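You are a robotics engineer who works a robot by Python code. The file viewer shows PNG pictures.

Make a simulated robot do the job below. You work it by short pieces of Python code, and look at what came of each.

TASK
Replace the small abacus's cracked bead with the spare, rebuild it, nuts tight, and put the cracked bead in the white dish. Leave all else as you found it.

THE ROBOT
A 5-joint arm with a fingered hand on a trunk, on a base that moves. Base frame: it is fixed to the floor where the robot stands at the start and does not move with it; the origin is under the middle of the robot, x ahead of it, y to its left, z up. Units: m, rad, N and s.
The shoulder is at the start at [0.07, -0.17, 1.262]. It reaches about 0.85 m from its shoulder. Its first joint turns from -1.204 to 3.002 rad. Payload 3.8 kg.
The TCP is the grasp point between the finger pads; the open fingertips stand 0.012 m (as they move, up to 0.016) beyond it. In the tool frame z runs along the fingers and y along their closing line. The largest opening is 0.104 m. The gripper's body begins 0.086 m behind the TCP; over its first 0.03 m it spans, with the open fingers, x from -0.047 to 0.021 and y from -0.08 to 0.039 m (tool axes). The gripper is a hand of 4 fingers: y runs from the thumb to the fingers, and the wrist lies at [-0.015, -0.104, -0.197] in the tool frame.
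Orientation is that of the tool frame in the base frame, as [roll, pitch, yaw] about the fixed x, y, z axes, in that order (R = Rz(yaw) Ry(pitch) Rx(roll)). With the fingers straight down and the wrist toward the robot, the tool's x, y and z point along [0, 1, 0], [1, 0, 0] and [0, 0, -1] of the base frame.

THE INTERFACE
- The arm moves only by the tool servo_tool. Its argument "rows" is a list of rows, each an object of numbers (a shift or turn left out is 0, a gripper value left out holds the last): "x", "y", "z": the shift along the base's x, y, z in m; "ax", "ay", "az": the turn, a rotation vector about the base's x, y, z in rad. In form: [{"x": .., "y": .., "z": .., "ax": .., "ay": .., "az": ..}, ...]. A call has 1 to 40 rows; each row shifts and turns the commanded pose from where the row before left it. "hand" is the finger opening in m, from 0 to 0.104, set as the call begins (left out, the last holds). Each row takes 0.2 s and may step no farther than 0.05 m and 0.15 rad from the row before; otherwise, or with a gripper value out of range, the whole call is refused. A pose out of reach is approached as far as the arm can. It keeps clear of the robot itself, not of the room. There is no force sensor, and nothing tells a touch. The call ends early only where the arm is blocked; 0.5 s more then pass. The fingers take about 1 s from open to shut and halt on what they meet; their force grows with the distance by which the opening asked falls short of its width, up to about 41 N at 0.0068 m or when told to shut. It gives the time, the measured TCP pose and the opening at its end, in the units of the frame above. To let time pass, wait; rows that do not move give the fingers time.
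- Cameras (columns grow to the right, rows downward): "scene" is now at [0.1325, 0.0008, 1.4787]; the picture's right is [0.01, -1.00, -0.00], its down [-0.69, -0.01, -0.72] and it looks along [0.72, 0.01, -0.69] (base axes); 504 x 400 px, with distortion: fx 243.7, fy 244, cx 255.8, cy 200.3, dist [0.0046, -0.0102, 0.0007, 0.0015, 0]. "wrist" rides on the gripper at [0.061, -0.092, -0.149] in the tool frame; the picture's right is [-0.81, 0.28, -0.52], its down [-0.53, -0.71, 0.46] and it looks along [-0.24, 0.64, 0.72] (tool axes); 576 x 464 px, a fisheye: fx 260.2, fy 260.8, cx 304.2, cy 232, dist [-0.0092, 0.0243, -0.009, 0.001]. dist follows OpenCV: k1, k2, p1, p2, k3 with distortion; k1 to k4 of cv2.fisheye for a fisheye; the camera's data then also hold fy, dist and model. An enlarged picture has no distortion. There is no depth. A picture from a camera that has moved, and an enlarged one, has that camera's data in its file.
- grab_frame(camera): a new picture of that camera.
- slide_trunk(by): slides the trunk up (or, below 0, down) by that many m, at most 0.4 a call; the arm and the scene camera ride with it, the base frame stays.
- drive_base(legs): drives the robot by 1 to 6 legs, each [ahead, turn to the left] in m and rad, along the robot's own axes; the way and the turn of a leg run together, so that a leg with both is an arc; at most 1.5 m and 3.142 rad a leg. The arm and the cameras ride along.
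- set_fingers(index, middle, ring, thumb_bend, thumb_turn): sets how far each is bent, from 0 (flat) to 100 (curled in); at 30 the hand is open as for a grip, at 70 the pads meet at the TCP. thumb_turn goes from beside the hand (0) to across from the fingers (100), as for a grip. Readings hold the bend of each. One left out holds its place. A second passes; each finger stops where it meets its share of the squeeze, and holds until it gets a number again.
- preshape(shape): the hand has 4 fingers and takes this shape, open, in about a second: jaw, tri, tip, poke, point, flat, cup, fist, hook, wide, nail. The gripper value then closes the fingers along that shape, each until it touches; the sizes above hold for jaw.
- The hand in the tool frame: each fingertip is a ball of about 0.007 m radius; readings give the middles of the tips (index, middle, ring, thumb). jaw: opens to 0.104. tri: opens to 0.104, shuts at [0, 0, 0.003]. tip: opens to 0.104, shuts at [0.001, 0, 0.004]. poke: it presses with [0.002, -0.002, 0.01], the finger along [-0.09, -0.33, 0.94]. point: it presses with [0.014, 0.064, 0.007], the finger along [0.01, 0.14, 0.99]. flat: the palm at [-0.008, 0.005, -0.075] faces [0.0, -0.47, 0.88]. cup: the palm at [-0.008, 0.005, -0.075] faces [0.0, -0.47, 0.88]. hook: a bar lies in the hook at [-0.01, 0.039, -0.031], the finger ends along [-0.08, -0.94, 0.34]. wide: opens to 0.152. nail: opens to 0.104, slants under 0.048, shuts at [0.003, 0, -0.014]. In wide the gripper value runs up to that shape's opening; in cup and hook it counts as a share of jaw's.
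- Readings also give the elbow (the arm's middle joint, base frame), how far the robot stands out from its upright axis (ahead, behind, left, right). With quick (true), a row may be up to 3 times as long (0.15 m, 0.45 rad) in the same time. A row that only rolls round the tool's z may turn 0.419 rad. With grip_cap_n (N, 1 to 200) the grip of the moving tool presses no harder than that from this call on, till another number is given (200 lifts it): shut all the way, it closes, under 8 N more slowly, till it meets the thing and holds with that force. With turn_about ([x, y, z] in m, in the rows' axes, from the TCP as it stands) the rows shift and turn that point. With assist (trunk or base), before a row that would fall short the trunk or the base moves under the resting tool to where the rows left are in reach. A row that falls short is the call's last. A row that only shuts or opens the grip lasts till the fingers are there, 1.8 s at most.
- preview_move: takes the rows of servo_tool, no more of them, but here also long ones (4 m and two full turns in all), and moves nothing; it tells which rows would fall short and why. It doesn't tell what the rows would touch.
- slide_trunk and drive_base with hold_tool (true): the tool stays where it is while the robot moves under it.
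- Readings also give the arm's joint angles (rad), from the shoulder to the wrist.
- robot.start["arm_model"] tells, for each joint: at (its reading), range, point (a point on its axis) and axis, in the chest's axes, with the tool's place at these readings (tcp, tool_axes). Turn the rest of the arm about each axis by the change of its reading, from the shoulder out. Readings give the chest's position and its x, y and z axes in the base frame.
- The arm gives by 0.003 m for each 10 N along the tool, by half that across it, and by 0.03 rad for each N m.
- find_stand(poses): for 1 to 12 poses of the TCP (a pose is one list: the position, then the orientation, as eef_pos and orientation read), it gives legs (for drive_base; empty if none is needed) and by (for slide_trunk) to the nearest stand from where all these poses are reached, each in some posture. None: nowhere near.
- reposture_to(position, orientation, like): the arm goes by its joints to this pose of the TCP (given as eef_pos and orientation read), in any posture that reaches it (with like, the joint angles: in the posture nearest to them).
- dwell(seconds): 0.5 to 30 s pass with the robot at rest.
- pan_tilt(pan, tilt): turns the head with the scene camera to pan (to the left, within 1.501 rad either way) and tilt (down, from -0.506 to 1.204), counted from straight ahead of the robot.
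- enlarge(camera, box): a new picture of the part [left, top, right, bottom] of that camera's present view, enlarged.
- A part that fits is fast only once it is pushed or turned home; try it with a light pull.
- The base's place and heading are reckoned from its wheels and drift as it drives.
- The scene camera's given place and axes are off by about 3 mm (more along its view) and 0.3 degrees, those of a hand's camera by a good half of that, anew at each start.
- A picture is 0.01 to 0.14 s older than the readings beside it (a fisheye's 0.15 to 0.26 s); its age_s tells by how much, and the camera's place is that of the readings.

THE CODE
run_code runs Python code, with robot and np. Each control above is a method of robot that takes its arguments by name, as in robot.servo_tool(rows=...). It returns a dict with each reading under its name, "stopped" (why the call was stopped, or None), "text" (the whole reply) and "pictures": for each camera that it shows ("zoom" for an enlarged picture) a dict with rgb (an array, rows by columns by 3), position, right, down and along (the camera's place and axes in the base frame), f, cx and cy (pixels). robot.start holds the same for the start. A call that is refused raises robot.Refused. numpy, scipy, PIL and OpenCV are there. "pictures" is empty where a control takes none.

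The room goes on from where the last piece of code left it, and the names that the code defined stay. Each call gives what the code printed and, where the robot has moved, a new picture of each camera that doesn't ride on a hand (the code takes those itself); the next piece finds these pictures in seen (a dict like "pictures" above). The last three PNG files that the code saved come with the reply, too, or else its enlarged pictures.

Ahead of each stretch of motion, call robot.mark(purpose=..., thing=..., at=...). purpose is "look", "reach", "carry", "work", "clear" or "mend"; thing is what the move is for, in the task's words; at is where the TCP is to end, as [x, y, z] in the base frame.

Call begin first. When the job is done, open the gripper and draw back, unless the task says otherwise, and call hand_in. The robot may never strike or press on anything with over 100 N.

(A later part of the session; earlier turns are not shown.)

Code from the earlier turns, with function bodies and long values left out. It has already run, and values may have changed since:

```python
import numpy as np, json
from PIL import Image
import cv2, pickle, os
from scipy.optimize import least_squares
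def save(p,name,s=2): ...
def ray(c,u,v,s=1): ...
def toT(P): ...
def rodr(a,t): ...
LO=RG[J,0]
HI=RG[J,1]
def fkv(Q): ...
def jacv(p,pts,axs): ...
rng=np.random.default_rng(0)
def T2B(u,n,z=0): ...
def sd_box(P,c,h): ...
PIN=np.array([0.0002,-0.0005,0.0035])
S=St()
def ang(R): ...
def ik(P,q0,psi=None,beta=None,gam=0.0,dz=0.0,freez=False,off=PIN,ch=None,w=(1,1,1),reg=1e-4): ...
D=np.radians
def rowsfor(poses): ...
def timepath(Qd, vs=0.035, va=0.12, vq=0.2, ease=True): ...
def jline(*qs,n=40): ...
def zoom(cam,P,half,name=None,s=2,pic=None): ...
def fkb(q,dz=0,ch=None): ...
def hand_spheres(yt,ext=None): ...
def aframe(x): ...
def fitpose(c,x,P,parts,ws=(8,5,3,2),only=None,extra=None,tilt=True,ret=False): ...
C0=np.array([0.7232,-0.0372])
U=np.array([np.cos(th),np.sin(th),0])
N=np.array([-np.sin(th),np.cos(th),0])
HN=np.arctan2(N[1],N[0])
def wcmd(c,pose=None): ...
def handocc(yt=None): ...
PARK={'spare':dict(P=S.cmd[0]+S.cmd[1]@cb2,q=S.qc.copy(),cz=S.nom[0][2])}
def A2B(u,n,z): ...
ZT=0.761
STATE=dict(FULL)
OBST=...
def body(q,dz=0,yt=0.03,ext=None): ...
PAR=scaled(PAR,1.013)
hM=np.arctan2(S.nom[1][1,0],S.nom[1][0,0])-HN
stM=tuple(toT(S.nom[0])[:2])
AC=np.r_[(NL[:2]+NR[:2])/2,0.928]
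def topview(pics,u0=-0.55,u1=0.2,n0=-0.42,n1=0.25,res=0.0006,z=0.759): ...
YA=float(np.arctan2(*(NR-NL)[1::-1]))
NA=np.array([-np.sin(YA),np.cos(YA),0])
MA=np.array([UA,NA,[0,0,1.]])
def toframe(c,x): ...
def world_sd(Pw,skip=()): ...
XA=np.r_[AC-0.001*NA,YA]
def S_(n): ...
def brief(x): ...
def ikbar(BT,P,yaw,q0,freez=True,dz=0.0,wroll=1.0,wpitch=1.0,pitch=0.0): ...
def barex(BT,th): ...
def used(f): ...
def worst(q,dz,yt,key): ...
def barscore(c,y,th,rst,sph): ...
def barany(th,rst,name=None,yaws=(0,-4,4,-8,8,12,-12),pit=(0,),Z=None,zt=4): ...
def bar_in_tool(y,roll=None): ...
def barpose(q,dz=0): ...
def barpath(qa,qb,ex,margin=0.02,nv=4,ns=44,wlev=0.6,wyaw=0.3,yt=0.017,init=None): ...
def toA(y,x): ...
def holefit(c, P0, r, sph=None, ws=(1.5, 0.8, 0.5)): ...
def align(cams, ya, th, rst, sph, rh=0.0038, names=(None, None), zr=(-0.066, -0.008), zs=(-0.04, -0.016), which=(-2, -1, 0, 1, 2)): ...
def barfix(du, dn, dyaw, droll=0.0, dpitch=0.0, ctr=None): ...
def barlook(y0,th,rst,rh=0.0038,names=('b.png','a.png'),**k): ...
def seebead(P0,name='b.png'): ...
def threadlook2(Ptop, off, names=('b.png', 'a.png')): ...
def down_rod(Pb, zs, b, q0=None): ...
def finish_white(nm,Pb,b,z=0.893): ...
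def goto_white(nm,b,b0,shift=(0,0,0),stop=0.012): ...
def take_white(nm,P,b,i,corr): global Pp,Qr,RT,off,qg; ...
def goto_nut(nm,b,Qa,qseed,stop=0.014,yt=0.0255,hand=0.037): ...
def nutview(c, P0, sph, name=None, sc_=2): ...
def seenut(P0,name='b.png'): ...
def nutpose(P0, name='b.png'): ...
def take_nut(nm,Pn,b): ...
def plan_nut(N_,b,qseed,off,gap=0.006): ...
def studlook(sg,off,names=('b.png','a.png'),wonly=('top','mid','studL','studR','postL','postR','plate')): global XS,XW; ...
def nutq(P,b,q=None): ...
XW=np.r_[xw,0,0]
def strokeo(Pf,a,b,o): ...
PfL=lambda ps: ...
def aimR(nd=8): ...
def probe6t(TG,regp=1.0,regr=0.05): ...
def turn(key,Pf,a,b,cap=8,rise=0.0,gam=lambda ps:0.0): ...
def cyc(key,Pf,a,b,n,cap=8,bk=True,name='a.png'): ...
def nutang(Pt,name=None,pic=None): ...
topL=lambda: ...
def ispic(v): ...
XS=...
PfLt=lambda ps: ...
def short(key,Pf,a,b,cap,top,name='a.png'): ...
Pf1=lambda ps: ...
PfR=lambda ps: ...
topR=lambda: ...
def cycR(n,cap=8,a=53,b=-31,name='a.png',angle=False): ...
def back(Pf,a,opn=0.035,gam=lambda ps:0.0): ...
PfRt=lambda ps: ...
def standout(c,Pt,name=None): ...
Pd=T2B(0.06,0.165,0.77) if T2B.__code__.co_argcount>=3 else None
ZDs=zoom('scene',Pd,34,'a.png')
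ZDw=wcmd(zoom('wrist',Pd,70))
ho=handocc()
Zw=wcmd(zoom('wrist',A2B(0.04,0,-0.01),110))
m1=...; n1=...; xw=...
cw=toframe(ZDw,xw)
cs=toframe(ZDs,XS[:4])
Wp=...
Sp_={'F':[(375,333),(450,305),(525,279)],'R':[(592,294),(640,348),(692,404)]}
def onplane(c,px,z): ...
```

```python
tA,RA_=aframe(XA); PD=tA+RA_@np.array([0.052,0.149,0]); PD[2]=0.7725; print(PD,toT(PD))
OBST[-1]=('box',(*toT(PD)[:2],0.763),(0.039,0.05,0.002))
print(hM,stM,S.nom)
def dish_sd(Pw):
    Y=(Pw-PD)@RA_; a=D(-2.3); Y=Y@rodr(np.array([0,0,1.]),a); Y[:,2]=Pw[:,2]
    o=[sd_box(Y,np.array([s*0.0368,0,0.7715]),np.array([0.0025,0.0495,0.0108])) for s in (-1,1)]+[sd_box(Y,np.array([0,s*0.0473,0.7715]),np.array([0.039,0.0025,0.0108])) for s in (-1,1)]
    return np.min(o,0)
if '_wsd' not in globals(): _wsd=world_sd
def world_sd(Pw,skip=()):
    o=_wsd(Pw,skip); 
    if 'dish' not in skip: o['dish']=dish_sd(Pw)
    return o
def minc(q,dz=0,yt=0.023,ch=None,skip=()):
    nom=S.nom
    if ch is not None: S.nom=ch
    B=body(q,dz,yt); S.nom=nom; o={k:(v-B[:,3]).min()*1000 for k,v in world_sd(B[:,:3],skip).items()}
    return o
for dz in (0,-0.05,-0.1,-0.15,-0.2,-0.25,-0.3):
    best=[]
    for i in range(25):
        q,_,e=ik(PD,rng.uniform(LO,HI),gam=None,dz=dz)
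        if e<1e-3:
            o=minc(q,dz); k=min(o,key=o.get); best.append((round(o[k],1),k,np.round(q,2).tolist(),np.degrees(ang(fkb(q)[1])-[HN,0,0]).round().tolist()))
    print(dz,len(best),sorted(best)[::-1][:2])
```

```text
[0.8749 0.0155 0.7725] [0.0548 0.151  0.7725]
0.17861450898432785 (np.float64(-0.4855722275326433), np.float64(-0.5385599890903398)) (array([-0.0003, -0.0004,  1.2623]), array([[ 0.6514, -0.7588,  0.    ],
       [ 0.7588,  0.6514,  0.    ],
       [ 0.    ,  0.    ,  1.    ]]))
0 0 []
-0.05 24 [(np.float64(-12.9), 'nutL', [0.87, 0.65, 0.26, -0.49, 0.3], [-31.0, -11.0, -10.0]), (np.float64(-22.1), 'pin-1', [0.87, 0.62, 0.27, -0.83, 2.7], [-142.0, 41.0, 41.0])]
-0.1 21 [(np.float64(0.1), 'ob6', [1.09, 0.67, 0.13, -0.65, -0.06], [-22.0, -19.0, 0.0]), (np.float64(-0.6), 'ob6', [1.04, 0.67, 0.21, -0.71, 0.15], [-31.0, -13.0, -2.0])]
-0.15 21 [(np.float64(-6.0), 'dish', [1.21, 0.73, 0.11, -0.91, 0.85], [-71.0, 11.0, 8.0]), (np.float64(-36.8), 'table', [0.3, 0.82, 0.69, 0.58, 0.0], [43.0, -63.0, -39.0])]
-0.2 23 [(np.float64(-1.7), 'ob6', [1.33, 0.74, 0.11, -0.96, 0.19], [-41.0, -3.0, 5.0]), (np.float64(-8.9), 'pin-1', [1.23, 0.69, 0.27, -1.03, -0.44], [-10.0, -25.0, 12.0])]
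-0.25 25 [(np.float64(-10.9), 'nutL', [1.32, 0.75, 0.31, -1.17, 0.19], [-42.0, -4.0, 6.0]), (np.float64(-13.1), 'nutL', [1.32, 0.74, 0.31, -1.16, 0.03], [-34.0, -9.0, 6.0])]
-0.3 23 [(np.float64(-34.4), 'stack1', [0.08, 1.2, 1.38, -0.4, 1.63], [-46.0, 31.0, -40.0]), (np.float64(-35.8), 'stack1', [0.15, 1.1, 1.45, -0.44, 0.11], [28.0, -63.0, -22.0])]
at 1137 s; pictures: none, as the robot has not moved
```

```python
def clvec(q,dz,yt=0.0235,skip=('ob6',)):
    B=body(q,dz,yt); o=world_sd(B[:,:3],skip); return {k:(v-B[:,3]).min() for k,v in o.items()}
def bestpose(q0,dz,P,span=(0.012,0.02),gmax=12,show=True):
    def f(x):
        q=x[:5]; p,R=fkb(q,dz); d=RA_.T@(p+R@PIN-P); c=clvec(q,dz); a=ang(R)
        big=np.array([v for k,v in c.items() if k not in('dish','table')])
        return np.r_[d[2]*300,np.maximum(0,np.abs(d[:2])-span)*300,d[:2]*5,np.maximum(0,0.03-big)*30,max(0,0.007-c['dish'])*60,max(0,0.003-c['table'])*60,max(0,abs(a[2])-D(gmax))*3,a[2]*0.5,a[1]*0.1,max(0,0.22-q[2])*5]
    s=least_squares(f,np.clip(q0,LO+0.06,HI-0.06),bounds=(LO+0.05,HI-0.05),max_nfev=60); q=s.x; p,R=fkb(q,dz); c=clvec(q,dz)
    return s.cost,q,(RA_.T@(p+R@PIN-P)*1000).round(1),np.degrees(ang(R)-[HN,0,0]).round(),{k:round(v*1000) for k,v in c.items() if v<0.03}
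for dz in (-0.05,-0.1,-0.15,-0.2,-0.25):
    out=[bestpose(np.array(q0),dz,PD) for q0 in ([1.09,0.67,0.23,-0.65,-0.06],[1.2,0.73,0.2,-0.9,0.85],[0.3,0.8,0.4,0.3,0.5],[-0.3,1.0,0.4,0.6,1.5],[0.8,0.7,0.3,-0.5,1.5],[0.5,0.8,0.3,0.6,2.5])]
    for o_ in sorted(out,key=lambda o:o[0])[:2]: print(dz,round(o_[0],3),o_[1].round(2),*o_[2:])
```

```text
-0.05 1.037 [ 0.97  0.67  0.17 -0.68  0.58] [ -9.  -20.4   1.3] [-50.  -1.  -1.] {'top': 10, 'nutL': 9, 'rod0': 15, 'white0': 30, 'rod1': 23, 'white1': 24, 'pin-1': 9, 'table': 5, 'dish': -4}
-0.05 1.051 [ 0.96  0.66  0.19 -0.69  0.58] [ -8.9 -20.4   1.3] [-50.  -1.  -1.] {'top': 9, 'nutL': 8, 'rod0': 15, 'white0': 30, 'rod1': 24, 'white1': 24, 'pin-1': 9, 'table': 5, 'dish': -4}
-0.1 0.374 [ 1.08  0.7   0.17 -0.9   0.77] [ -4.3 -20.4   0.7] [-65.   4.   6.] {'top': 19, 'nutL': 18, 'rod0': 24, 'pin-1': 18, 'table': 3, 'dish': -1}
-0.1 0.426 [ 1.07  0.69  0.2  -0.88  0.51] [ -6.7 -19.3   0.6] [-51.  -3.   4.] {'top': 19, 'nutL': 15, 'rod0': 23, 'pin-1': 14, 'table': 3, 'dish': -1}
-0.15 0.505 [ 1.22  0.69  0.13 -0.9  -0.15] [-11.5  -8.5   0.5] [-22. -17.   9.] {'top': 21, 'nutL': 12, 'rod0': 28, 'pin-1': 10, 'table': 1, 'dish': 4}
-0.15 0.63 [ 1.12  0.72  0.3  -1.11  0.66] [ -4.6 -20.2   0.7] [-62.   1.   8.] {'top': 16, 'nutL': 9, 'rod0': 21, 'pin-1': 10, 'table': 2, 'dish': 0}
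-0.2 0.567 [ 1.32  0.72  0.15 -1.07 -0.04] [-12.  -12.5   0.7] [-30. -10.  10.] {'top': 19, 'nutL': 11, 'rod0': 23, 'pin-1': 10, 'table': 1, 'dish': 2}
-0.2 0.92 [ 1.27  0.77  0.21 -1.15  0.85] [ 11.  -16.    0.7] [-75.   9.  12.] {'top': 14, 'nutL': 15, 'rod0': 17, 'rod1': 20, 'pin-1': 17, 'table': 0, 'dish': -9}
-0.25 0.765 [ 1.41  0.77  0.17 -1.2   0.26] [ -0.9 -18.4   0.8] [-47.   0.  12.] {'top': 12, 'nutL': 9, 'rod0': 15, 'rod1': 21, 'pin-1': 12, 'table': 0, 'dish': 1}
-0.25 1.445 [ 1.36  0.79  0.24 -1.22  0.6 ] [ 11.2 -14.5   0.9] [-64.   7.  11.] {'top': 6, 'nutL': 8, 'rod0': 10, 'rod1': 14, 'pin-1': 12, 'table': 1, 'dish': -9}
at 1137 s; pictures: none, as the robot has not moved
```

```python
ims=[]
for k in ('S0','S1','S2','S3','S4','SA'):
    a=globals()[k]['rgb'].copy(); cv2.putText(a,k,(3,24),0,0.9,(255,255,0),2); ims.append(a)
Image.fromarray(np.vstack([np.hstack(ims[:3]),np.hstack(ims[3:])])).save('a.png')
Wnow=robot.grab_frame(camera='wrist')['pictures']['wrist']; ims=[]
for k in ('W0','W1','W2','W3','W4','Wnow'):
    a=globals()[k]['rgb'].copy(); cv2.putText(a,k,(3,24),0,0.9,(255,255,0),2); ims.append(a)
Image.fromarray(np.vstack([np.hstack(ims[:3]),np.hstack(ims[3:])])).save('b.png')
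Snow=robot.grab_frame(camera='scene')['pictures']['scene']
im,f_=topview([Snow],u0=-0.9,u1=0.3,n0=-0.6,n1=0.6,res=0.001); Image.fromarray(im).save('c.png')
print({k:v for k,v in robot.start.items() if k not in ('pictures','arm_model','text')})
```

```text
{'stopped': None, 'time': 0.0, 'eef_pos': [0.4709, -0.3889, 0.9034], 'orientation': [3.141, 0.0, 1.57], 'opening': 0.1037, 'shape': 'jaw', 'bend': [30.0, 30.0, 30.0, 30.0, 97.0], 'fingertips': [[0.0057, 0.0579, 0.003], [-0.0099, 0.059, 0.003], [-0.0285, 0.0591, -0.0001], [0.0004, -0.0586, 0.0016]], 'joint angles': [-0.925, 2.11, 0.0, 1.911, 0.0, -0.34, 2.11], 'elbow': [0.224, -0.4619, 1.3448], 'trunk travel left (down, up)': [-0.714, 0.226], 'robot x, y, heading': [0.0028, -0.0006, -0.002], 'stands out': [0.547, 0.272, 0.309, 0.536], 'chest position': [-0.0002, 0.0002, 1.2602], 'chest axes': [[1.0, 0.0, 0.0], [0.0, 1.0, 0.0003], [0.0, -0.0003, 1.0]], 'head pan, tilt': [0.014, 0.761]}
at 1137 s; pictures: a.png, b.png, c.png
```

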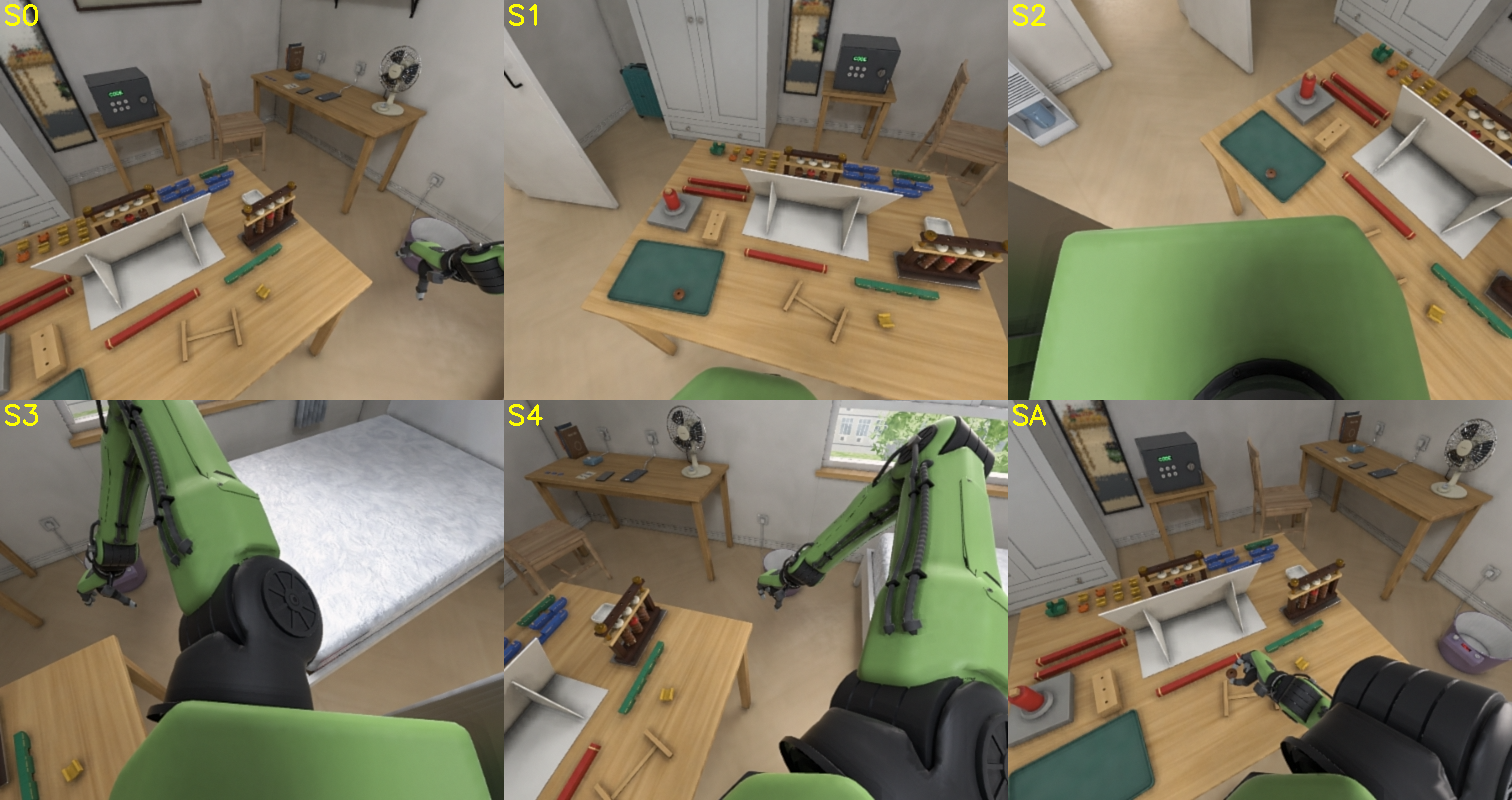

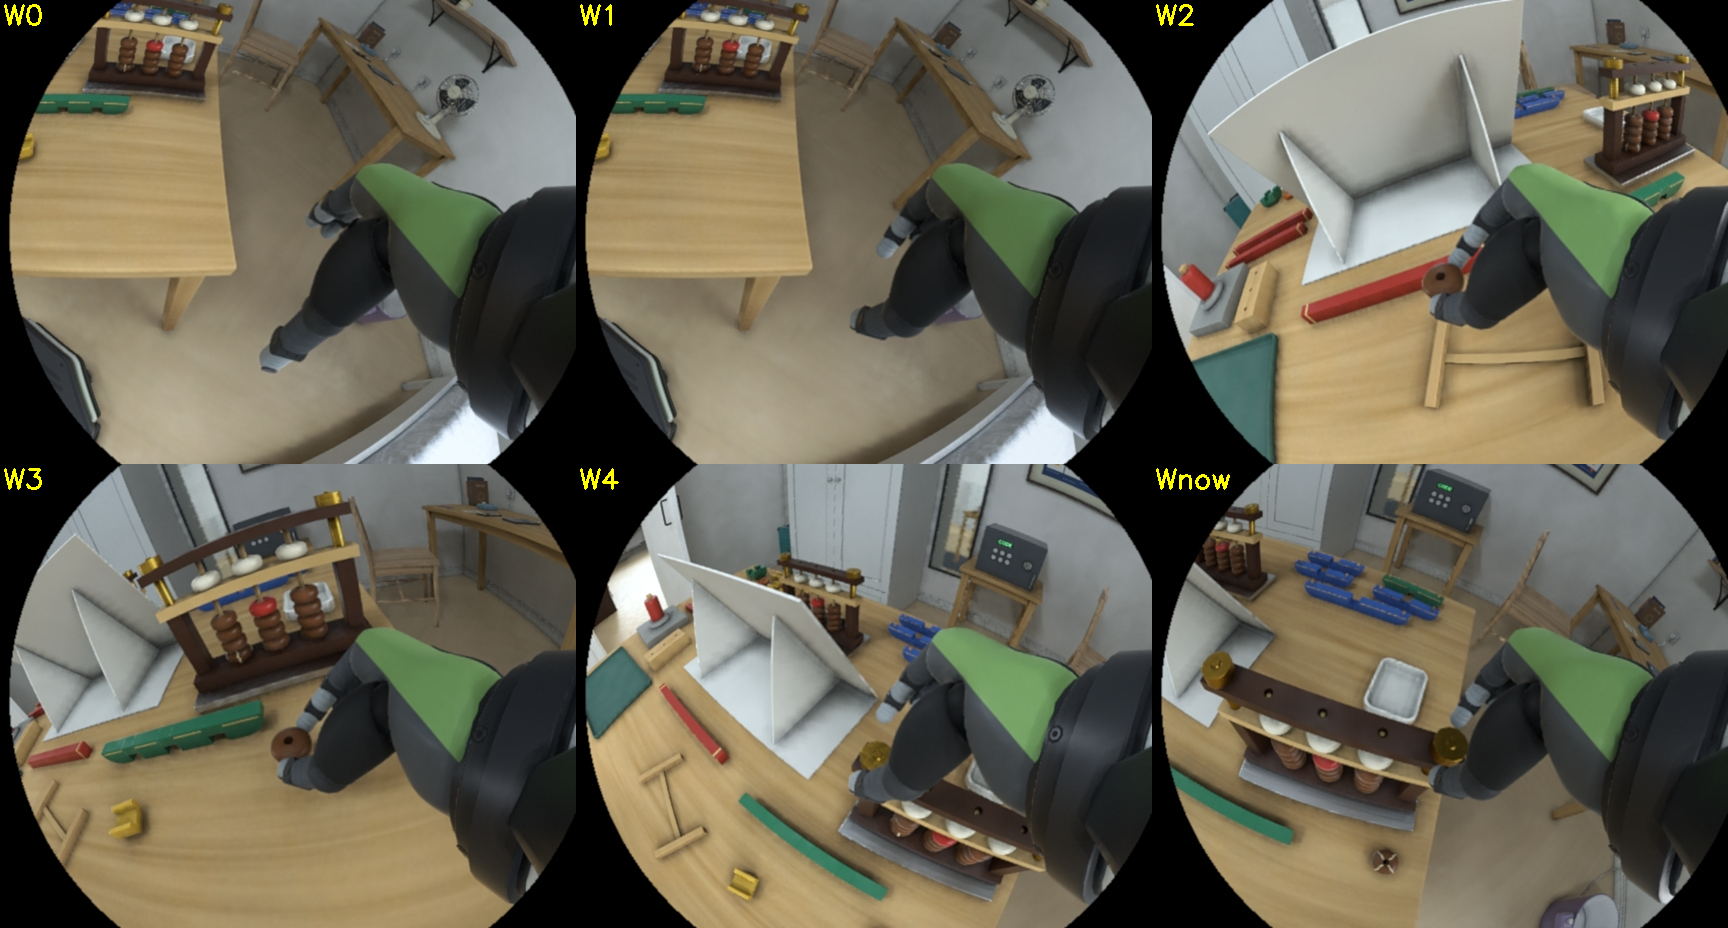

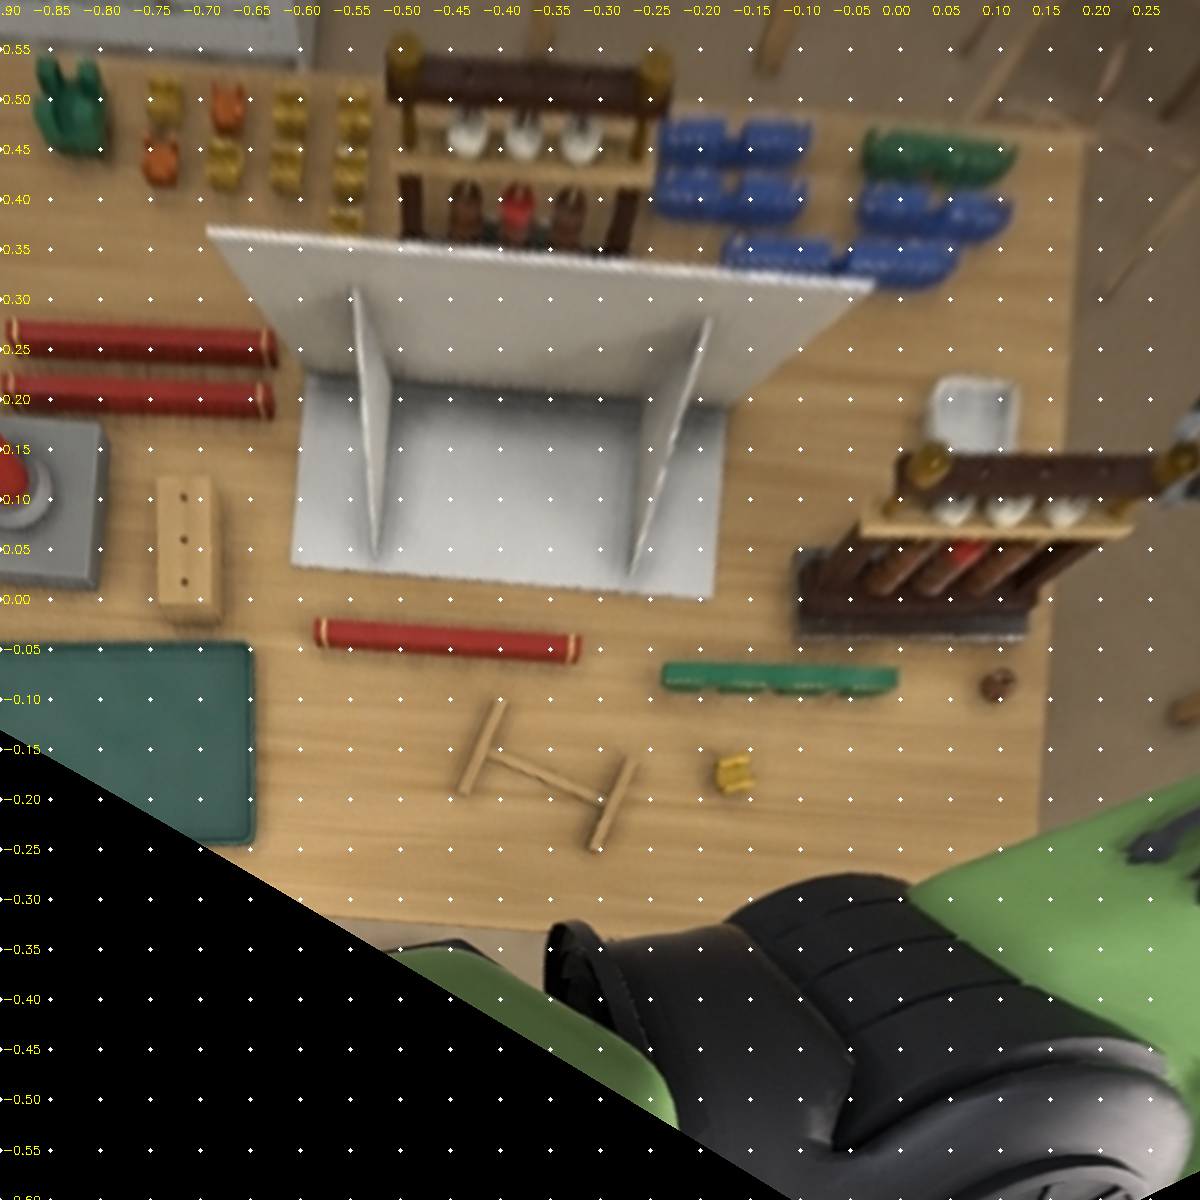

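```python
nom0=S.nom
def stand(du,dn,hd_,z=1.2623):
    return (np.r_[nom0[0][:2]+du*U[:2]+dn*N[:2],z],rodr(np.array([0,0,1.]),HN+D(hd_)))
import time as _t; t0=_t.time()
for du,dn,hd_ in ((0,0,25),(-0.009,0.05,10.2),(-0.014,0.08,10.2),(0.05,0.06,10),(0.1,0.05,10),(0.16,0.04,10)):
    for dz in (-0.06,-0.12):
        S.nom=stand(du,dn,hd_)
        out=[bestpose(np.array(q0),dz,PD) for q0 in ([1.0,0.7,0.3,-0.8,0.6],[0.3,0.8,0.4,0.0,0.5],[-0.4,1.1,0.5,0.4,1.5])]
        o_=min(out,key=lambda o:o[0]); print(du,dn,hd_,dz,round(o_[0],3),o_[1].round(2),*o_[2:])
        S.nom=nom0
print(_t.time()-t0)
```

```text
0 0 25 -0.06 0.659 [ 0.82  0.89  0.19 -0.81  0.47] [-12.  -20.1   0.9] [-44. -19.   2.] {'top': 21, 'nutL': 11, 'pin-1': 13, 'table': 4, 'dish': -5}
0 0 25 -0.12 0.598 [ 0.92  0.93  0.25 -1.01  0.28] [ -7.3 -17.3   0.7] [-41. -22.   7.] {'top': 19, 'nutL': 8, 'pin-1': 9, 'table': 2, 'dish': 0}
-0.009 0.05 10.2 -0.06 0.137 [ 0.93  0.69  0.29 -0.93  0.27] [ -5.7 -14.1   0.4] [-40. -16.   9.] {'nutL': 20, 'pin-1': 20, 'table': 1, 'dish': 3}
-0.009 0.05 10.2 -0.12 0.101 [ 1.1   0.73  0.22 -1.07  0.38] [-3.  -6.1  0.2] [-51.  -9.  11.] {'nutL': 23, 'pin-1': 21, 'table': 0, 'dish': 4}
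-0.014 0.08 10.2 -0.06 0.039 [ 0.94  0.71  0.26 -0.95  0.4 ] [0.6 4.6 0.1] [-48. -13.   8.] {'nutL': 29, 'pin-1': 28, 'table': 1, 'dish': 3}
-0.014 0.08 10.2 -0.12 0.577 [ 1.07  0.76  0.25 -1.04  0.44] [12.  20.2  0.7] [-54.  -8.   8.] {'nutL': 23, 'pin-1': 21, 'table': 2, 'dish': -9}
0.05 0.06 10 -0.06 0.424 [ 0.97  0.63  0.29 -0.98  0.27] [12.1 14.   0.5] [-38. -14.  11.] {'table': 0, 'dish': -8}
0.05 0.06 10 -0.12 0.584 [ 1.11  0.66  0.27 -1.17  0.08] [12.  10.4  0.9] [-35. -15.  18.] {'nutL': 28, 'pin-1': 28, 'table': -2, 'dish': -8}
0.1 0.05 10 -0.06 0.552 [ 1.01  0.58  0.29 -1.06  0.42] [12.  20.2  0.5] [-44.  -9.  14.] {'table': -1, 'dish': -10}
0.1 0.05 10 -0.12 0.655 [ 1.15  0.6   0.25 -1.21  0.27] [12.  20.5  0.4] [-41. -10.  19.] {'table': -3, 'dish': -9}
0.16 0.04 10 -0.06 0.658 [ 1.04  0.51  0.28 -1.15  0.55] [12.  20.3  0.5] [-49.  -6.  19.] {'table': -3, 'dish': -10}
0.16 0.04 10 -0.12 0.927 [ 1.22  0.55  0.15 -1.29  0.72] [12.4 20.2  0.3] [-62.  -3.  25.] {'table': -5, 'dish': -9}
34.13564944267273
at 1137 s; pictures: none, as the robot has not moved
```

```python
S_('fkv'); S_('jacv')
def posik(P,dz,n=3000,it=25,Q=None):
    Q=rng.uniform(LO+0.06,HI-0.06,(n,5)) if Q is None else Q.copy(); cp,cR=S.nom; T=(P-cp-[0,0,dz])@cR
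    for _ in range(it):
        p,R,pts,axs=fkv(Q); x=p+R@PIN; Jm=jacv(x,pts,axs)[:,:3]; e=T-x
        dq=np.einsum('nij,ni->nj',Jm,np.linalg.solve(Jm@Jm.transpose(0,2,1)+1e-4*np.eye(3),e[...,None])[...,0]); s=np.abs(dq).max(1,keepdims=True)
        Q=np.clip(Q+dq*np.minimum(1,0.4/np.maximum(s,1e-9)),LO+0.06,HI-0.06)
    p,R,_,_=fkv(Q); return Q[np.linalg.norm(T-p-R@PIN,axis=1)<5e-4]
def clv(Q,dz,yt=0.0235,skip=('ob6',),step=2):
    Sp=hand_spheres(yt)[::step,:4]; p,R,pts,_=fkv(Q); cp,cR=S.nom
    X=p[:,None]+np.einsum('nij,kj->nki',R,Sp[:,:3]); t=np.linspace(0,1,14)[None,:,None]
    pts=np.array(pts); pts=pts if pts.shape[0]==len(Q) else pts.transpose(1,0,2)
    A=pts[:,3][:,None]*(1-t)+pts[:,2][:,None]*t; X=np.concatenate([X,A],1)@cR.T+cp+[0,0,dz]; r=np.r_[Sp[:,3],0.048+0.02*t.ravel()]
    o=world_sd(X.reshape(-1,3),skip); return {k:(v.reshape(len(Q),-1)-r).min(1) for k,v in o.items()},cR@R
def survey(P,dz,n=2500,top=3):
    Q=posik(P,dz,n)
    if not len(Q): print('  none'); return
    p,R,_,_=fkv(Q); R=S.nom[1]@R; Q=Q[(R[:,2,2]<-0.5)&(np.abs(R[:,2,1])<0.45)]
    if not len(Q): print('  none'); return
    c,R=clv(Q,dz); big=np.min([v for k,v in c.items() if k not in ('dish','table')],0); sc=np.minimum(big,0.05)+2*np.minimum(c['dish']-0.003,0)+2*np.minimum(c['table'],0)
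    for br in (Q[:,0]<0.3,Q[:,0]>=0.3):
        if br.any():
            i=np.flatnonzero(br)[np.argmax(sc[br])]; print('  ',br.sum(),Q[i].round(2),'big',round(big[i]*1000),'dish',round(c['dish'][i]*1000),'table',round(c['table'][i]*1000),np.degrees(ang(R[i])-[HN,0,0]).round())
t0=_t.time()
for du,dn,hd_ in ((0,0,10.2),(0,0,25),(-0.011,0.06,10.2),(-0.016,0.09,10.2)):
    for dz in (0,-0.06,-0.12):
        S.nom=stand(du,dn,hd_); print(du,dn,hd_,dz)
        try: survey(PD+[0,0,0.002]-0.008*NA,dz)
        finally: S.nom=nom0
print(_t.time()-t0)
```

```text
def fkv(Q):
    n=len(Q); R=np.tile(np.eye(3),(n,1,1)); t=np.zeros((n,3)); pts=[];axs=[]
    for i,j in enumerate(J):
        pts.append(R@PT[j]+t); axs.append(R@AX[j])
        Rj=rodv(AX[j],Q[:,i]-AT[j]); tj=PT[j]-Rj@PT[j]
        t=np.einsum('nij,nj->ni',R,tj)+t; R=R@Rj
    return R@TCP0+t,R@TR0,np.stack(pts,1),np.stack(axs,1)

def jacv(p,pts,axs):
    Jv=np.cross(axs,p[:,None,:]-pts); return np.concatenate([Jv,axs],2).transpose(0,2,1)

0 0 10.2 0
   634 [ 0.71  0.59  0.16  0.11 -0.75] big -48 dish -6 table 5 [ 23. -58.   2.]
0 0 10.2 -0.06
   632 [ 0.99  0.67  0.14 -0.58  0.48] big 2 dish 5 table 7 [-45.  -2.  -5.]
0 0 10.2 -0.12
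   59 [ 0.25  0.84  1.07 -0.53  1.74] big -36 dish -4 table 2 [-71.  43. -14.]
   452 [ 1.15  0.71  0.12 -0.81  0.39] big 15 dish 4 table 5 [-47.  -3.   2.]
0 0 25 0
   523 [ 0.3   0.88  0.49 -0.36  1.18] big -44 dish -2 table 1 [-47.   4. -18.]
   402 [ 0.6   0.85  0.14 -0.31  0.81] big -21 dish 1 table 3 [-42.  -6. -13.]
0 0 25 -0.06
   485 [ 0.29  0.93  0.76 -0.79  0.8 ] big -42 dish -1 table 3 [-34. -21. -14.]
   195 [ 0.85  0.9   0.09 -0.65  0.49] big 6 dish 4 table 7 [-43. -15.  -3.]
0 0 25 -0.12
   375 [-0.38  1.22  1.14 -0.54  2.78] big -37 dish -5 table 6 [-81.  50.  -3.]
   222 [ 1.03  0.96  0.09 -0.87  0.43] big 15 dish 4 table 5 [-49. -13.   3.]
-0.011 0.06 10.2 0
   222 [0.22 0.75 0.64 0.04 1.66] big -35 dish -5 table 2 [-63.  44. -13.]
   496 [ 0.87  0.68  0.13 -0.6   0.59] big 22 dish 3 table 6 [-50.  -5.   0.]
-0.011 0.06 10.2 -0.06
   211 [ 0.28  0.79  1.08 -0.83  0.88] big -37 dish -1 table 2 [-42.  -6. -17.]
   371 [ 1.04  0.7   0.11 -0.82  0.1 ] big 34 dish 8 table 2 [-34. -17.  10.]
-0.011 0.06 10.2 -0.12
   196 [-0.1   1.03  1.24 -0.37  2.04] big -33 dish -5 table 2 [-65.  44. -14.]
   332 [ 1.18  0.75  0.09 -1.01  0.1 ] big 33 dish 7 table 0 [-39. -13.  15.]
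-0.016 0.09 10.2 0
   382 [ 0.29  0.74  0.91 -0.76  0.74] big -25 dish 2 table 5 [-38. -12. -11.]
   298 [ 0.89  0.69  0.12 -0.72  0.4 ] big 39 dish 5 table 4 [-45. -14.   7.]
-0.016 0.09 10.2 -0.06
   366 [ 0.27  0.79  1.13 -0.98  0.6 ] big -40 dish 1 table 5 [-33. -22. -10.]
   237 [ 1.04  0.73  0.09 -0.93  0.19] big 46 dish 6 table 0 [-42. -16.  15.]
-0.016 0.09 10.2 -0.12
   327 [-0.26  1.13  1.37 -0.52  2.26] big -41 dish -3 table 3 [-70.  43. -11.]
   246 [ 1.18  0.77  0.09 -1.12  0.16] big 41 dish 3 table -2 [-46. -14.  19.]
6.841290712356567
at 1137 s; pictures: none, as the robot has not moved
```

```python
cp,cR=S.nom
def long_rows(Q,vs=0.045,va=0.14,vq=0.2): return rowsfor([fkb(q) for q in timepath(Q,vs=vs,va=va,vq=vq,ease=False)])
for x,y,z in ((0.20,0,0.76),(0.12,0,0.76),(0.06,0,0.76),(0.0,0,0.76),(-0.05,0,0.76),(0.05,0,0.85),(0.05,0,0.95)):
    P=cp*[1,1,0]+cR@np.array([x,y,z]); Q=posik(P,0,400)
    if not len(Q): print(x,y,z,'no ik'); continue
    p,R,pts,_=fkv(Q); wr=pts[:,3]; sc_=-(wr[:,0]*0.5-wr[:,1])+0.05*np.abs(Q-S.qc).max(1); q=Q[np.argmin(sc_)]
    rows=long_rows(jline(S.qc,q)); t=robot.preview_move(rows=rows[:40])['text']; print((x,y,z),q.round(2),len(rows),'wrist',fkv(q[None])[2][0,3].round(2),'|',t[:260].replace('\n',' / '))
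print('pick')
Pb=PARK['b0']['P'].copy(); hold=PARK.pop('b0')
for dz in (0,-0.06,-0.12):
    Q=posik(np.r_[Pb[:2],0.7695],dz,4000); R=cR@fkv(Q)[1]; Q=Q[(R[:,2,2]<-0.6)&(np.abs(R[:,2,1])<0.12)]
    c,R=clv(Q,dz,yt=0.028); big=np.min([v for k,v in c.items() if k not in ('dish','table')],0); A=np.degrees([ang(r)-[HN,0,0] for r in R])
    print(dz,len(Q))
    for lo in range(-50,50,10):
        m=(A[:,1]>=lo)&(A[:,1]<lo+10)
        for br in (Q[:,0]<-0.6,(Q[:,0]>=-0.6)&(Q[:,0]<0.3),Q[:,0]>=0.3):
            mm=m&br
            if mm.any():
                i=np.flatnonzero(mm)[np.argmax(np.minimum(big[mm],0.02)-0.002*np.abs(A[mm,2]))]; print('  ',Q[i].round(2),A[i].round(),'big',round(big[i]*1000),'table',round(c['table'][i]*1000,1))
PARK['b0']=hold
```

```text
(0.2, 0, 0.76) [-0.34 -0.31  2.04 -1.95  0.44] 23 wrist [ 0.27 -0.1  -0.31] | would fall short: row 19, 20, 21, 22, 23 (row 19: the arm would meet the robot's body; short by 0.005 m and 0.017 rad; no clear posture reaches the last pose from here; with assist the robot looks for a place from which the rows are in reach) / fingertips at the
(0.12, 0, 0.76) [-0.53 -0.33  2.12 -1.95  0.44] 23 wrist [ 0.21 -0.1  -0.32] | would fall short: row 20, 21, 22, 23 (row 20: the arm would meet the robot's body; short by 0.045 m and 0.105 rad; no clear posture reaches the last pose from here; with assist the robot looks for a place from which the rows are in reach) / fingertips at the las
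(0.06, 0, 0.76) [-0.69 -0.34  2.16 -1.89  0.35] 24 wrist [ 0.16 -0.1  -0.33] | would fall short: row 20, 21, 22, 23, 24 (row 20: the arm would meet the robot's body; short by 0.007 m and 0.017 rad; no clear posture reaches the last pose from here; with assist the robot looks for a place from which the rows are in reach) / fingertips at the
(0.0, 0, 0.76) [-0.76 -0.32  2.11 -1.95  0.45] 25 wrist [ 0.13 -0.1  -0.35] | would fall short: row 21, 22, 23, 24, 25 (row 21: the arm would meet the robot's body; short by 0.006 m and 0.017 rad; no clear posture reaches the last pose from here; with assist the robot looks for a place from which the rows are in reach) / fingertips at the
(-0.05, 0, 0.76) [-0.81 -0.33  2.03 -1.95  0.2 ] 26 wrist [ 0.11 -0.09 -0.37] | would fall short: row 22, 23, 24, 25, 26 (row 22: the arm would meet the robot's body; short by 0.012 m and 0.035 rad; no clear posture reaches the last pose from here; with assist the robot looks for a place from which the rows are in reach) / fingertips at the
0.05 0 0.85 no ik
0.05 0 0.95 no ik
pick
0 333
   [-0.48  1.02  1.    0.51  0.01] [ 50. -49.  -3.] big 17 table 1.6
   [-0.55  1.1   1.27 -0.02  0.39] [ 29. -39.  -0.] big 7 table 1.3
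   [ 0.32  0.76  0.87 -1.38  0.79] [-65. -30.   6.] big -24 table -1.9
   [ 0.08  0.81  1.15 -1.28  0.84] [-52. -29.  -0.] big 8 table 1.4
   [ 0.33  0.77  0.86 -1.44  1.15] [-83. -22.   0.] big -13 table 1.1
   [ 0.23  0.78  0.99 -1.43  1.24] [-82. -18.  -3.] big -15 table 2.6
   [ 0.41  0.76  0.74 -1.48  1.33] [-97. -17.  -0.] big -15 table 1.4
   [ 0.29  0.77  0.92 -1.52  1.62] [-105.   -7.   -6.] big -14 table 1.5
   [ 0.51  0.75  0.6  -1.53  1.67] [-118.   -9.   -1.] big -18 table 2.1
   [ 0.23  0.76  0.99 -1.56  2.04] [-122.    8.   -7.] big -23 table 0.9
   [ 0.66  0.74  0.38 -1.53  2.2 ] [-149.    5.   -0.] big -22 table 1.5
   [ 0.27  0.74  0.95 -1.61  2.38] [-141.   18.   -3.] big -13 table 2.5
   [ 0.35  0.73  0.84 -1.63  2.39] [-146.   17.   -3.] big -16 table 2.8
   [-0.08  0.81  1.3  -1.38  2.46] [-122.   28.   -3.] big 20 table 2.5
   [ 0.31  0.72  0.9  -1.64  2.7 ] [-156.   27.    2.] big -17 table 0.4
   [-0.18  0.85  1.36 -1.27  2.57] [-119.   34.   -0.] big 22 table 1.6
   [-0.4   0.98  0.85  0.37  2.2 ] [-53.  47.  -0.] big 18 table 1.8
-0.06 306
   [-0.71  1.31  1.08  0.64  0.23] [ 62. -41.   1.] big 22 table 0.7
   [-0.59  1.2   0.96  0.8   0.17] [ 62. -45.  -7.] big 22 table -0.1
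   [-0.75  1.37  1.12  0.54  0.48] [ 53. -33.  -0.] big 18 table 1.4
   [ 0.01  0.89  1.37 -1.42  0.68] [-44. -38.   0.] big 2 table 1.1
   [-0.76  1.39  1.13  0.5   0.63] [ 46. -28.  -2.] big 15 table 2.4
   [ 0.27  0.83  1.09 -1.61  0.95] [-74. -29.  -0.] big -21 table 1.3
   [ 0.33  0.82  1.01 -1.66  1.14] [-86. -24.  -2.] big -24 table 2.2
   [-0.85  1.49  1.21  0.3   1.13] [ 24. -16.  -1.] big 6 table 2.0
   [ 0.62  0.81  0.6  -1.72  1.54] [-121.  -16.    0.] big -33 table 1.3
   [-0.91  1.55  1.24  0.19  1.46] [  9. -10.  -0.] big 3 table 1.6
   [ 0.95  0.83  0.09 -1.58  2.08] [-157.   -4.    5.] big -22 table -1.0
   [-0.94  1.56  1.24  0.12  1.93] [-14.   3.  -1.] big 3 table 1.8
   [ 0.95  0.82  0.09 -1.6   2.27] [-166.    1.    4.] big -25 table -0.5
   [-0.88  1.49  1.21  0.15  2.15] [-27.  15.  -1.] big 6 table 1.8
   [ 0.85  0.78  0.26 -1.71  2.56] [-176.   10.    1.] big -38 table 0.8
   [-0.93  1.48  1.56 -0.67  2.92] [-76.  28.  -4.] big 28 table 1.8
   [ 0.09  0.82  1.3  -1.75  2.57] [-141.   30.   -4.] big -7 table 1.8
   [ 0.53  0.76  0.75 -1.87  2.69] [-170.   22.   -1.] big -42 table 2.0
   [-0.79  1.33  1.59 -0.8   2.91] [-87.  36.  -3.] big 33 table 2.2
   [-0.12  0.88  1.47 -1.59  2.74] [-133.   39.   -1.] big 15 table 1.9
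   [ 0.36  0.76  0.98 -1.87  2.82] [-167.   31.    2.] big -38 table 0.6
   [-0.63  1.19  1.61 -0.98  2.92] [-99.  41.  -1.] big 32 table 1.9
   [-0.57  1.14  1.61 -1.06  2.92] [-104.   43.    0.] big 29 table 1.5
-0.12 228
   [-0.7   1.39  0.89  1.07  0.07] [ 80. -46.  -1.] big 30 table 1.6
   [-0.08  1.    1.58 -1.51  0.56] [-34. -47.   0.] big -1 table 1.1
   [-0.83  1.53  0.94  0.98  0.38] [ 73. -31.  -0.] big 27 table 1.3
   [-0.06  1.    1.56 -1.56  0.78] [-44. -40.  -6.] big 7 table 0.3
   [ 0.33  0.88  1.18 -1.78  0.82] [-73. -34.   1.] big -32 table 0.6
   [-0.88  1.59  0.96  0.93  0.64] [ 64. -22.  -0.] big 23 table 1.5
   [ 0.21  0.91  1.32 -1.76  0.98] [-73. -30.  -6.] big -22 table 1.0
   [ 0.42  0.87  1.06 -1.83  0.97] [-85. -30.   1.] big -36 table 0.8
   [-0.9   1.61  0.96  0.91  0.71] [ 61. -20.  -0.] big 21 table 1.3
   [ 0.93  0.87  0.31 -1.85  1.94] [-154.  -10.    2.] big -32 table 0.1
   [-0.94  1.66  0.96  0.83  1.16] [41. -7.  1.] big 10 table 1.1
   [ 0.94  0.86  0.3  -1.88  2.19] [-166.   -4.    1.] big -34 table 1.1
   [-0.92  1.63  0.96  0.75  1.63] [15.  6. -0.] big 3 table 1.5
   [ 1.08  0.87  0.09 -1.79  2.43] [-180.    0.    4.] big -29 table -0.6
   [-0.84  1.54  0.95  0.73  1.91] [-3. 18. -2.] big 3 table 2.4
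   [ 0.95  0.83  0.29 -1.9   2.67] [-187.   11.    1.] big -40 table 0.9
   [-0.77  1.46  0.92  0.73  2.13] [-17.  30.  -1.] big 4 table 2.0
   [-0.74  1.43  0.91  0.74  2.19] [-20.  33.  -0.] big 5 table 1.7
   [-0.12  0.96  1.6  -1.77  2.68] [-133.   40.   -7.] big 15 table -0.2
   [-1.09  1.66  1.77 -1.19 -2.66] [-102.   50.   -5.] big 31 table -0.0
   [-0.21  0.99  1.66 -1.69  2.93] [-135.   49.    0.] big 15 table 1.6
at 1137 s; pictures: scene
```

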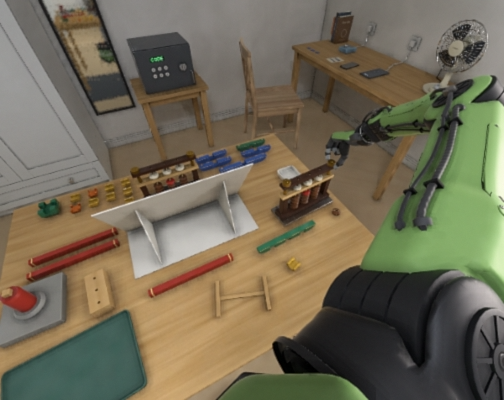

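```python
def picksurvey(dz,betas=range(-40,30,10)):
    hold=PARK.pop('b0'); cp,cR=S.nom
    try:
        Q=posik(np.r_[Pb[:2],0.7695],dz,6000); R=cR@fkv(Q)[1]; Q=Q[(R[:,2,2]<-0.6)&(np.abs(R[:,2,1])<0.1)]
        c,R=clv(Q,dz,yt=0.028); ks=[k for k in c if k not in ('dish','table')]; M=np.array([c[k] for k in ks]); big=M.min(0); A=np.degrees([ang(r)-[HN,0,0] for r in R])
        for lo in betas:
            m=(A[:,1]>=lo)&(A[:,1]<lo+10)&(big>0.004)
            if m.any():
                i=np.flatnonzero(m)[np.argmax(np.minimum(big[m],0.02)-0.002*np.abs(A[m,2]))]; print('  ',Q[i].round(2),A[i].round(),'big',round(big[i]*1000),ks[M[:,i].argmin()],'table',round(c['table'][i]*1000,1))
    finally: PARK['b0']=hold
def dishsurvey(dz,P,betas=range(-40,20,10),q3=0.18):
    Q=posik(P,dz,6000); R=S.nom[1]@fkv(Q)[1]; Q=Q[(R[:,2,2]<-0.6)&(np.abs(R[:,2,1])<0.17)&(Q[:,2]>q3)]
    c,R=clv(Q,dz); ks=[k for k in c if k not in ('dish','table')]; M=np.array([c[k] for k in ks]); big=M.min(0); A=np.degrees([ang(r)-[HN,0,0] for r in R])
    for lo in betas:
        m=(A[:,1]>=lo)&(A[:,1]<lo+10)&(big>0.004)
        if m.any():
            i=np.flatnonzero(m)[np.argmax(big[m]+2*np.minimum(c['dish'][m]-0.003,0))]; print('  D',Q[i].round(2),A[i].round(),'big',round(big[i]*1000),ks[M[:,i].argmin()],'dish',round(c['dish'][i]*1000,1),'table',round(c['table'][i]*1000,1))
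for dd in (0.0,0.08,0.10):
    for dz in (0,-0.04,-0.08):
        S.nom=stand(-dd*0.177,dd*0.984,10.2); print(dd,dz)
        try:
            picksurvey(dz)
            if dd: dishsurvey(dz,PD+[0,0,0.002]-0.005*NA)
        finally: S.nom=nom0
```

```text
0.0 0
   [-0.55  1.1   1.26 -0.    0.39] [ 29. -39.  -0.] big 7 plate table 1.4
   [ 0.07  0.81  1.16 -1.27  0.86] [-53. -28.  -1.] big 9 plate table 1.7
   [-0.11  0.82  1.32 -1.35  2.47] [-120.   29.   -2.] big 21 plate table 2.6
0.0 -0.04
   [-0.71  1.29  1.18  0.39  0.32] [ 52. -39.   3.] big 17 plate table -0.2
   [-0.76  1.37  1.3   0.09  0.81] [ 28. -28.   0.] big 7 plate table 1.2
   [-0.76  1.37  1.32  0.01  1.12] [ 13. -20.  -4.] big 5 plate table 2.1
   [-0.79  1.36  1.33 -0.17  2.22] [-43.  17.  -5.] big 13 plate table 1.7
   [-0.81  1.35  1.38 -0.29  2.63] [-64.  29.   1.] big 22 plate table 0.9
0.0 -0.08
   [-0.75  1.39  1.04  0.75  0.34] [ 64. -36.  -1.] big 23 plate table 1.5
   [-0.8   1.46  1.07  0.67  0.57] [ 56. -28.  -1.] big 19 plate table 1.6
   [-0.85  1.51  1.1   0.57  0.96] [ 39. -17.  -2.] big 11 plate table 2.3
   [-0.89  1.56  1.12  0.49  1.27] [24. -9. -1.] big 6 plate table 2.0
   [-0.86  1.53  1.11  0.45  1.57] [ 8.  1. -4.] big 4 plate table 2.6
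   [-0.79  1.44  1.06  0.45  1.98] [-16.  19.  -4.] big 5 plate table 2.3
   [-0.8   1.43  1.06  0.42  2.24] [-29.  27.   1.] big 6 plate table 0.9
0.08 0
   [-0.72  1.15  0.97  0.69  0.22] [ 54. -36.  -2.] big 19 plate table 2.1
   [-0.78  1.21  1.06  0.55  0.44] [ 45. -29.  -1.] big 14 plate table 1.6
   [-0.82  1.25  1.11  0.43  0.76] [ 31. -20.  -2.] big 8 plate table 2.1
   [-0.96  1.38  1.37 -0.23  1.95] [-31.  -1.  -1.] big 6 plate table 1.9
   [-0.96  1.35  1.42 -0.38  2.32] [-52.   9.  -2.] big 15 plate table 2.5
   [-0.97  1.34  1.42 -0.39  2.59] [-65.  18.   1.] big 23 plate table 1.0
   [-0.93  1.3   1.46 -0.52  2.7 ] [-74.  22.   0.] big 27 plate table 1.4
  D [ 0.7   0.65  0.42 -0.75 -0.08] [-17. -30.  10.] big 11 nutL dish 3.2 table 2.3
  D [ 0.85  0.66  0.19 -0.66 -0.06] [-21. -26.   9.] big 27 nutL dish 4.2 table 2.4
  D [ 0.84  0.68  0.19 -0.68  0.29] [-37. -16.   4.] big 29 nutL dish 7.9 table 4.4
  D [ 0.78  0.68  0.28 -0.77  0.67] [-55.  -7.   2.] big 25 nutL dish 1.5 table 5.4
  D [ 0.81  0.69  0.24 -0.8   0.96] [-70.   1.   4.] big 28 nutL dish -3.8 table 4.9
  D [ 0.82  0.69  0.22 -0.88  1.48] [-97.  12.   9.] big 29 nutL dish -8.2 table 2.7
0.08 -0.04
   [-0.85  1.31  0.96  0.86  0.27] [ 64. -31.   0.] big 23 plate table 1.1
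   [-0.89  1.36  1.    0.8   0.4 ] [ 60. -26.   1.] big 21 plate table 0.7
   [-0.89  1.36  1.    0.77  0.62] [ 50. -20.  -2.] big 16 plate table 2.1
   [-0.93  1.41  1.03  0.66  1.03] [32. -8. -1.] big 7 plate table 1.7
   [-0.84  1.33  0.97  0.67  1.38] [10.  5. -6.] big 5 plate table 1.5
   [-0.79  1.28  0.91  0.68  1.68] [-7. 17. -5.] big 5 plate table 1.4
   [-0.78  1.26  0.91  0.65  1.95] [-21.  26.  -1.] big 5 plate table 1.9
  D [ 0.8   0.69  0.43 -0.96  0.19] [-35. -22.   9.] big 17 pin-1 dish 6.3 table 2.5
  D [ 0.94  0.7   0.19 -0.87  0.34] [-45. -14.   9.] big 35 nutL dish 5.1 table 2.6
  D [ 0.94  0.72  0.18 -0.91  0.65] [-61.  -7.   8.] big 37 nutL dish -2.3 table 3.1
  D [ 0.91  0.72  0.23 -1.    1.05] [-81.   1.   9.] big 35 pin-1 dish -7.8 table 2.8
  D [ 0.79  0.71  0.44 -1.18  1.59] [-106.   10.    9.] big 19 pin-1 dish -7.1 table 2.6
0.08 -0.08
   [-0.85  1.35  0.84  1.15  0.02] [ 81. -39.   1.] big 31 plate table 0.7
   [-0.96  1.47  0.9   1.06  0.38] [ 72. -23.   1.] big 26 plate table 1.0
   [-0.97  1.5   0.91  0.99  0.73] [ 56. -12.  -1.] big 18 plate table 1.8
   [-1.05  1.57  0.93  0.96  0.79] [57. -9.  4.] big 16 plate table -0.4
   [-0.99  1.52  0.92  0.89  1.26] [30.  2.  1.] big 6 plate table 1.0
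   [-0.84  1.38  0.84  0.9   1.63] [ 5. 17. -4.] big 4 plate table 1.9
  D [ 0.91  0.73  0.39 -1.14  0.58] [-59. -12.  10.] big 20 pin-1 dish -1.4 table 2.3
  D [ 0.89  0.74  0.42 -1.18  0.8 ] [-70.  -7.   9.] big 18 pin-1 dish -5.2 table 2.7
  D [ 0.86  0.74  0.46 -1.29  1.36] [-99.   4.   9.] big 14 pin-1 dish -8.3 table 2.5
0.1 0
   [-0.76  1.16  0.95  0.76  0.18] [ 57. -36.  -0.] big 20 plate table 1.4
   [-0.85  1.25  1.06  0.57  0.57] [ 42. -23.   0.] big 12 plate table 1.1
   [-0.88  1.29  1.1   0.48  0.8 ] [ 32. -17.   1.] big 7 plate table 1.0
   [-1.08  1.44  1.47 -0.45  2.27] [-45.  -1.  -2.] big 11 plate table 2.2
   [-1.05  1.4   1.49 -0.53  2.55] [-62.   9.  -3.] big 21 plate table 2.7
   [-1.08  1.41  1.48 -0.49  2.73] [-69.  15.   0.] big 25 plate table 1.3
   [-0.97  1.28  1.53 -0.69  2.9 ] [-86.  25.   0.] big 33 plate table 1.5
  D [ 0.61  0.67  0.57 -0.87  0.04] [-22. -30.  10.] big 9 nutL dish 2.9 table 2.2
  D [ 0.83  0.68  0.21 -0.77  0.22] [-37. -20.   9.] big 37 nutL dish 7.1 table 2.5
  D [ 0.84  0.69  0.19 -0.79  0.46] [-49. -14.   7.] big 39 nutL dish 3.6 table 3.4
  D [ 0.82  0.7   0.22 -0.83  0.67] [-58.  -9.   6.] big 38 nutL dish -0.8 table 3.9
  D [ 0.84  0.71  0.19 -0.88  1.08] [-80.   1.   7.] big 41 nutL dish -6.8 table 3.5
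  D [ 0.72  0.69  0.39 -1.08  1.68] [-108.   11.    9.] big 27 pin-1 dish -6.6 table 2.9
0.1 -0.04
   [-0.9   1.33  0.94  0.92  0.2 ] [ 69. -31.   3.] big 25 plate table 0.0
   [-0.89  1.32  0.93  0.92  0.32] [ 64. -28.  -0.] big 23 plate table 1.4
   [-0.94  1.39  0.97  0.83  0.61] [ 53. -18.   0.] big 16 plate table 1.2
   [-0.96  1.42  0.99  0.76  0.92] [39. -9.  0.] big 9 plate table 1.1
   [-0.89  1.35  0.94  0.73  1.36] [13.  5. -3.] big 4 plate table 2.8
   [-0.85  1.31  0.91  0.75  1.48] [ 6. 10. -5.] big 4 plate table 1.9
   [-0.75  1.21  0.81  0.79  1.92] [-20.  30.  -2.] big 5 plate table 2.5
  D [ 0.73  0.71  0.53 -1.08  0.41] [-46. -20.   8.] big 15 pin-1 dish 5.6 table 2.8
  D [ 0.82  0.71  0.38 -1.05  0.48] [-53. -16.  10.] big 29 pin-1 dish 1.9 table 2.3
  D [ 0.9   0.73  0.25 -1.05  0.87] [-74.  -6.  10.] big 40 pin-1 dish -6.4 table 2.3
  D [ 0.84  0.73  0.34 -1.17  1.33] [-97.   2.   9.] big 32 pin-1 dish -8.4 table 2.5
  D [ 0.76  0.72  0.47 -1.29  1.78] [-118.   10.   10.] big 21 pin-1 dish -4.4 table 2.4
0.1 -0.08
   [-0.93  1.39  0.83  1.18  0.14] [ 80. -31.  -0.] big 30 plate table 1.3
   [-0.95  1.41  0.84  1.16  0.22] [ 77. -28.  -0.] big 29 plate table 1.5
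   [-1.04  1.53  0.88  1.05  0.69] [ 60. -10.   1.] big 19 plate table 0.7
   [-1.03  1.51  0.88  1.05  0.73] [57. -9.  0.] big 18 plate table 1.2
   [-1.02  1.51  0.88  0.98  1.12] [38.  1.  1.] big 8 plate table 1.1
   [-0.82  1.33  0.77  0.99  1.68] [ 1. 22. -5.] big 4 plate table 1.5
  D [ 0.85  0.75  0.48 -1.26  0.77] [-70. -11.  10.] big 16 pin-1 dish -5.0 table 2.3
  D [ 0.85  0.75  0.48 -1.28  0.86] [-75. -10.   9.] big 16 pin-1 dish -6.3 table 2.4
  D [ 0.8   0.75  0.56 -1.4   1.44] [-104.    2.    8.] big 9 pin-1 dish -7.4 table 3.1
at 1137 s; pictures: none, as the robot has not moved
```

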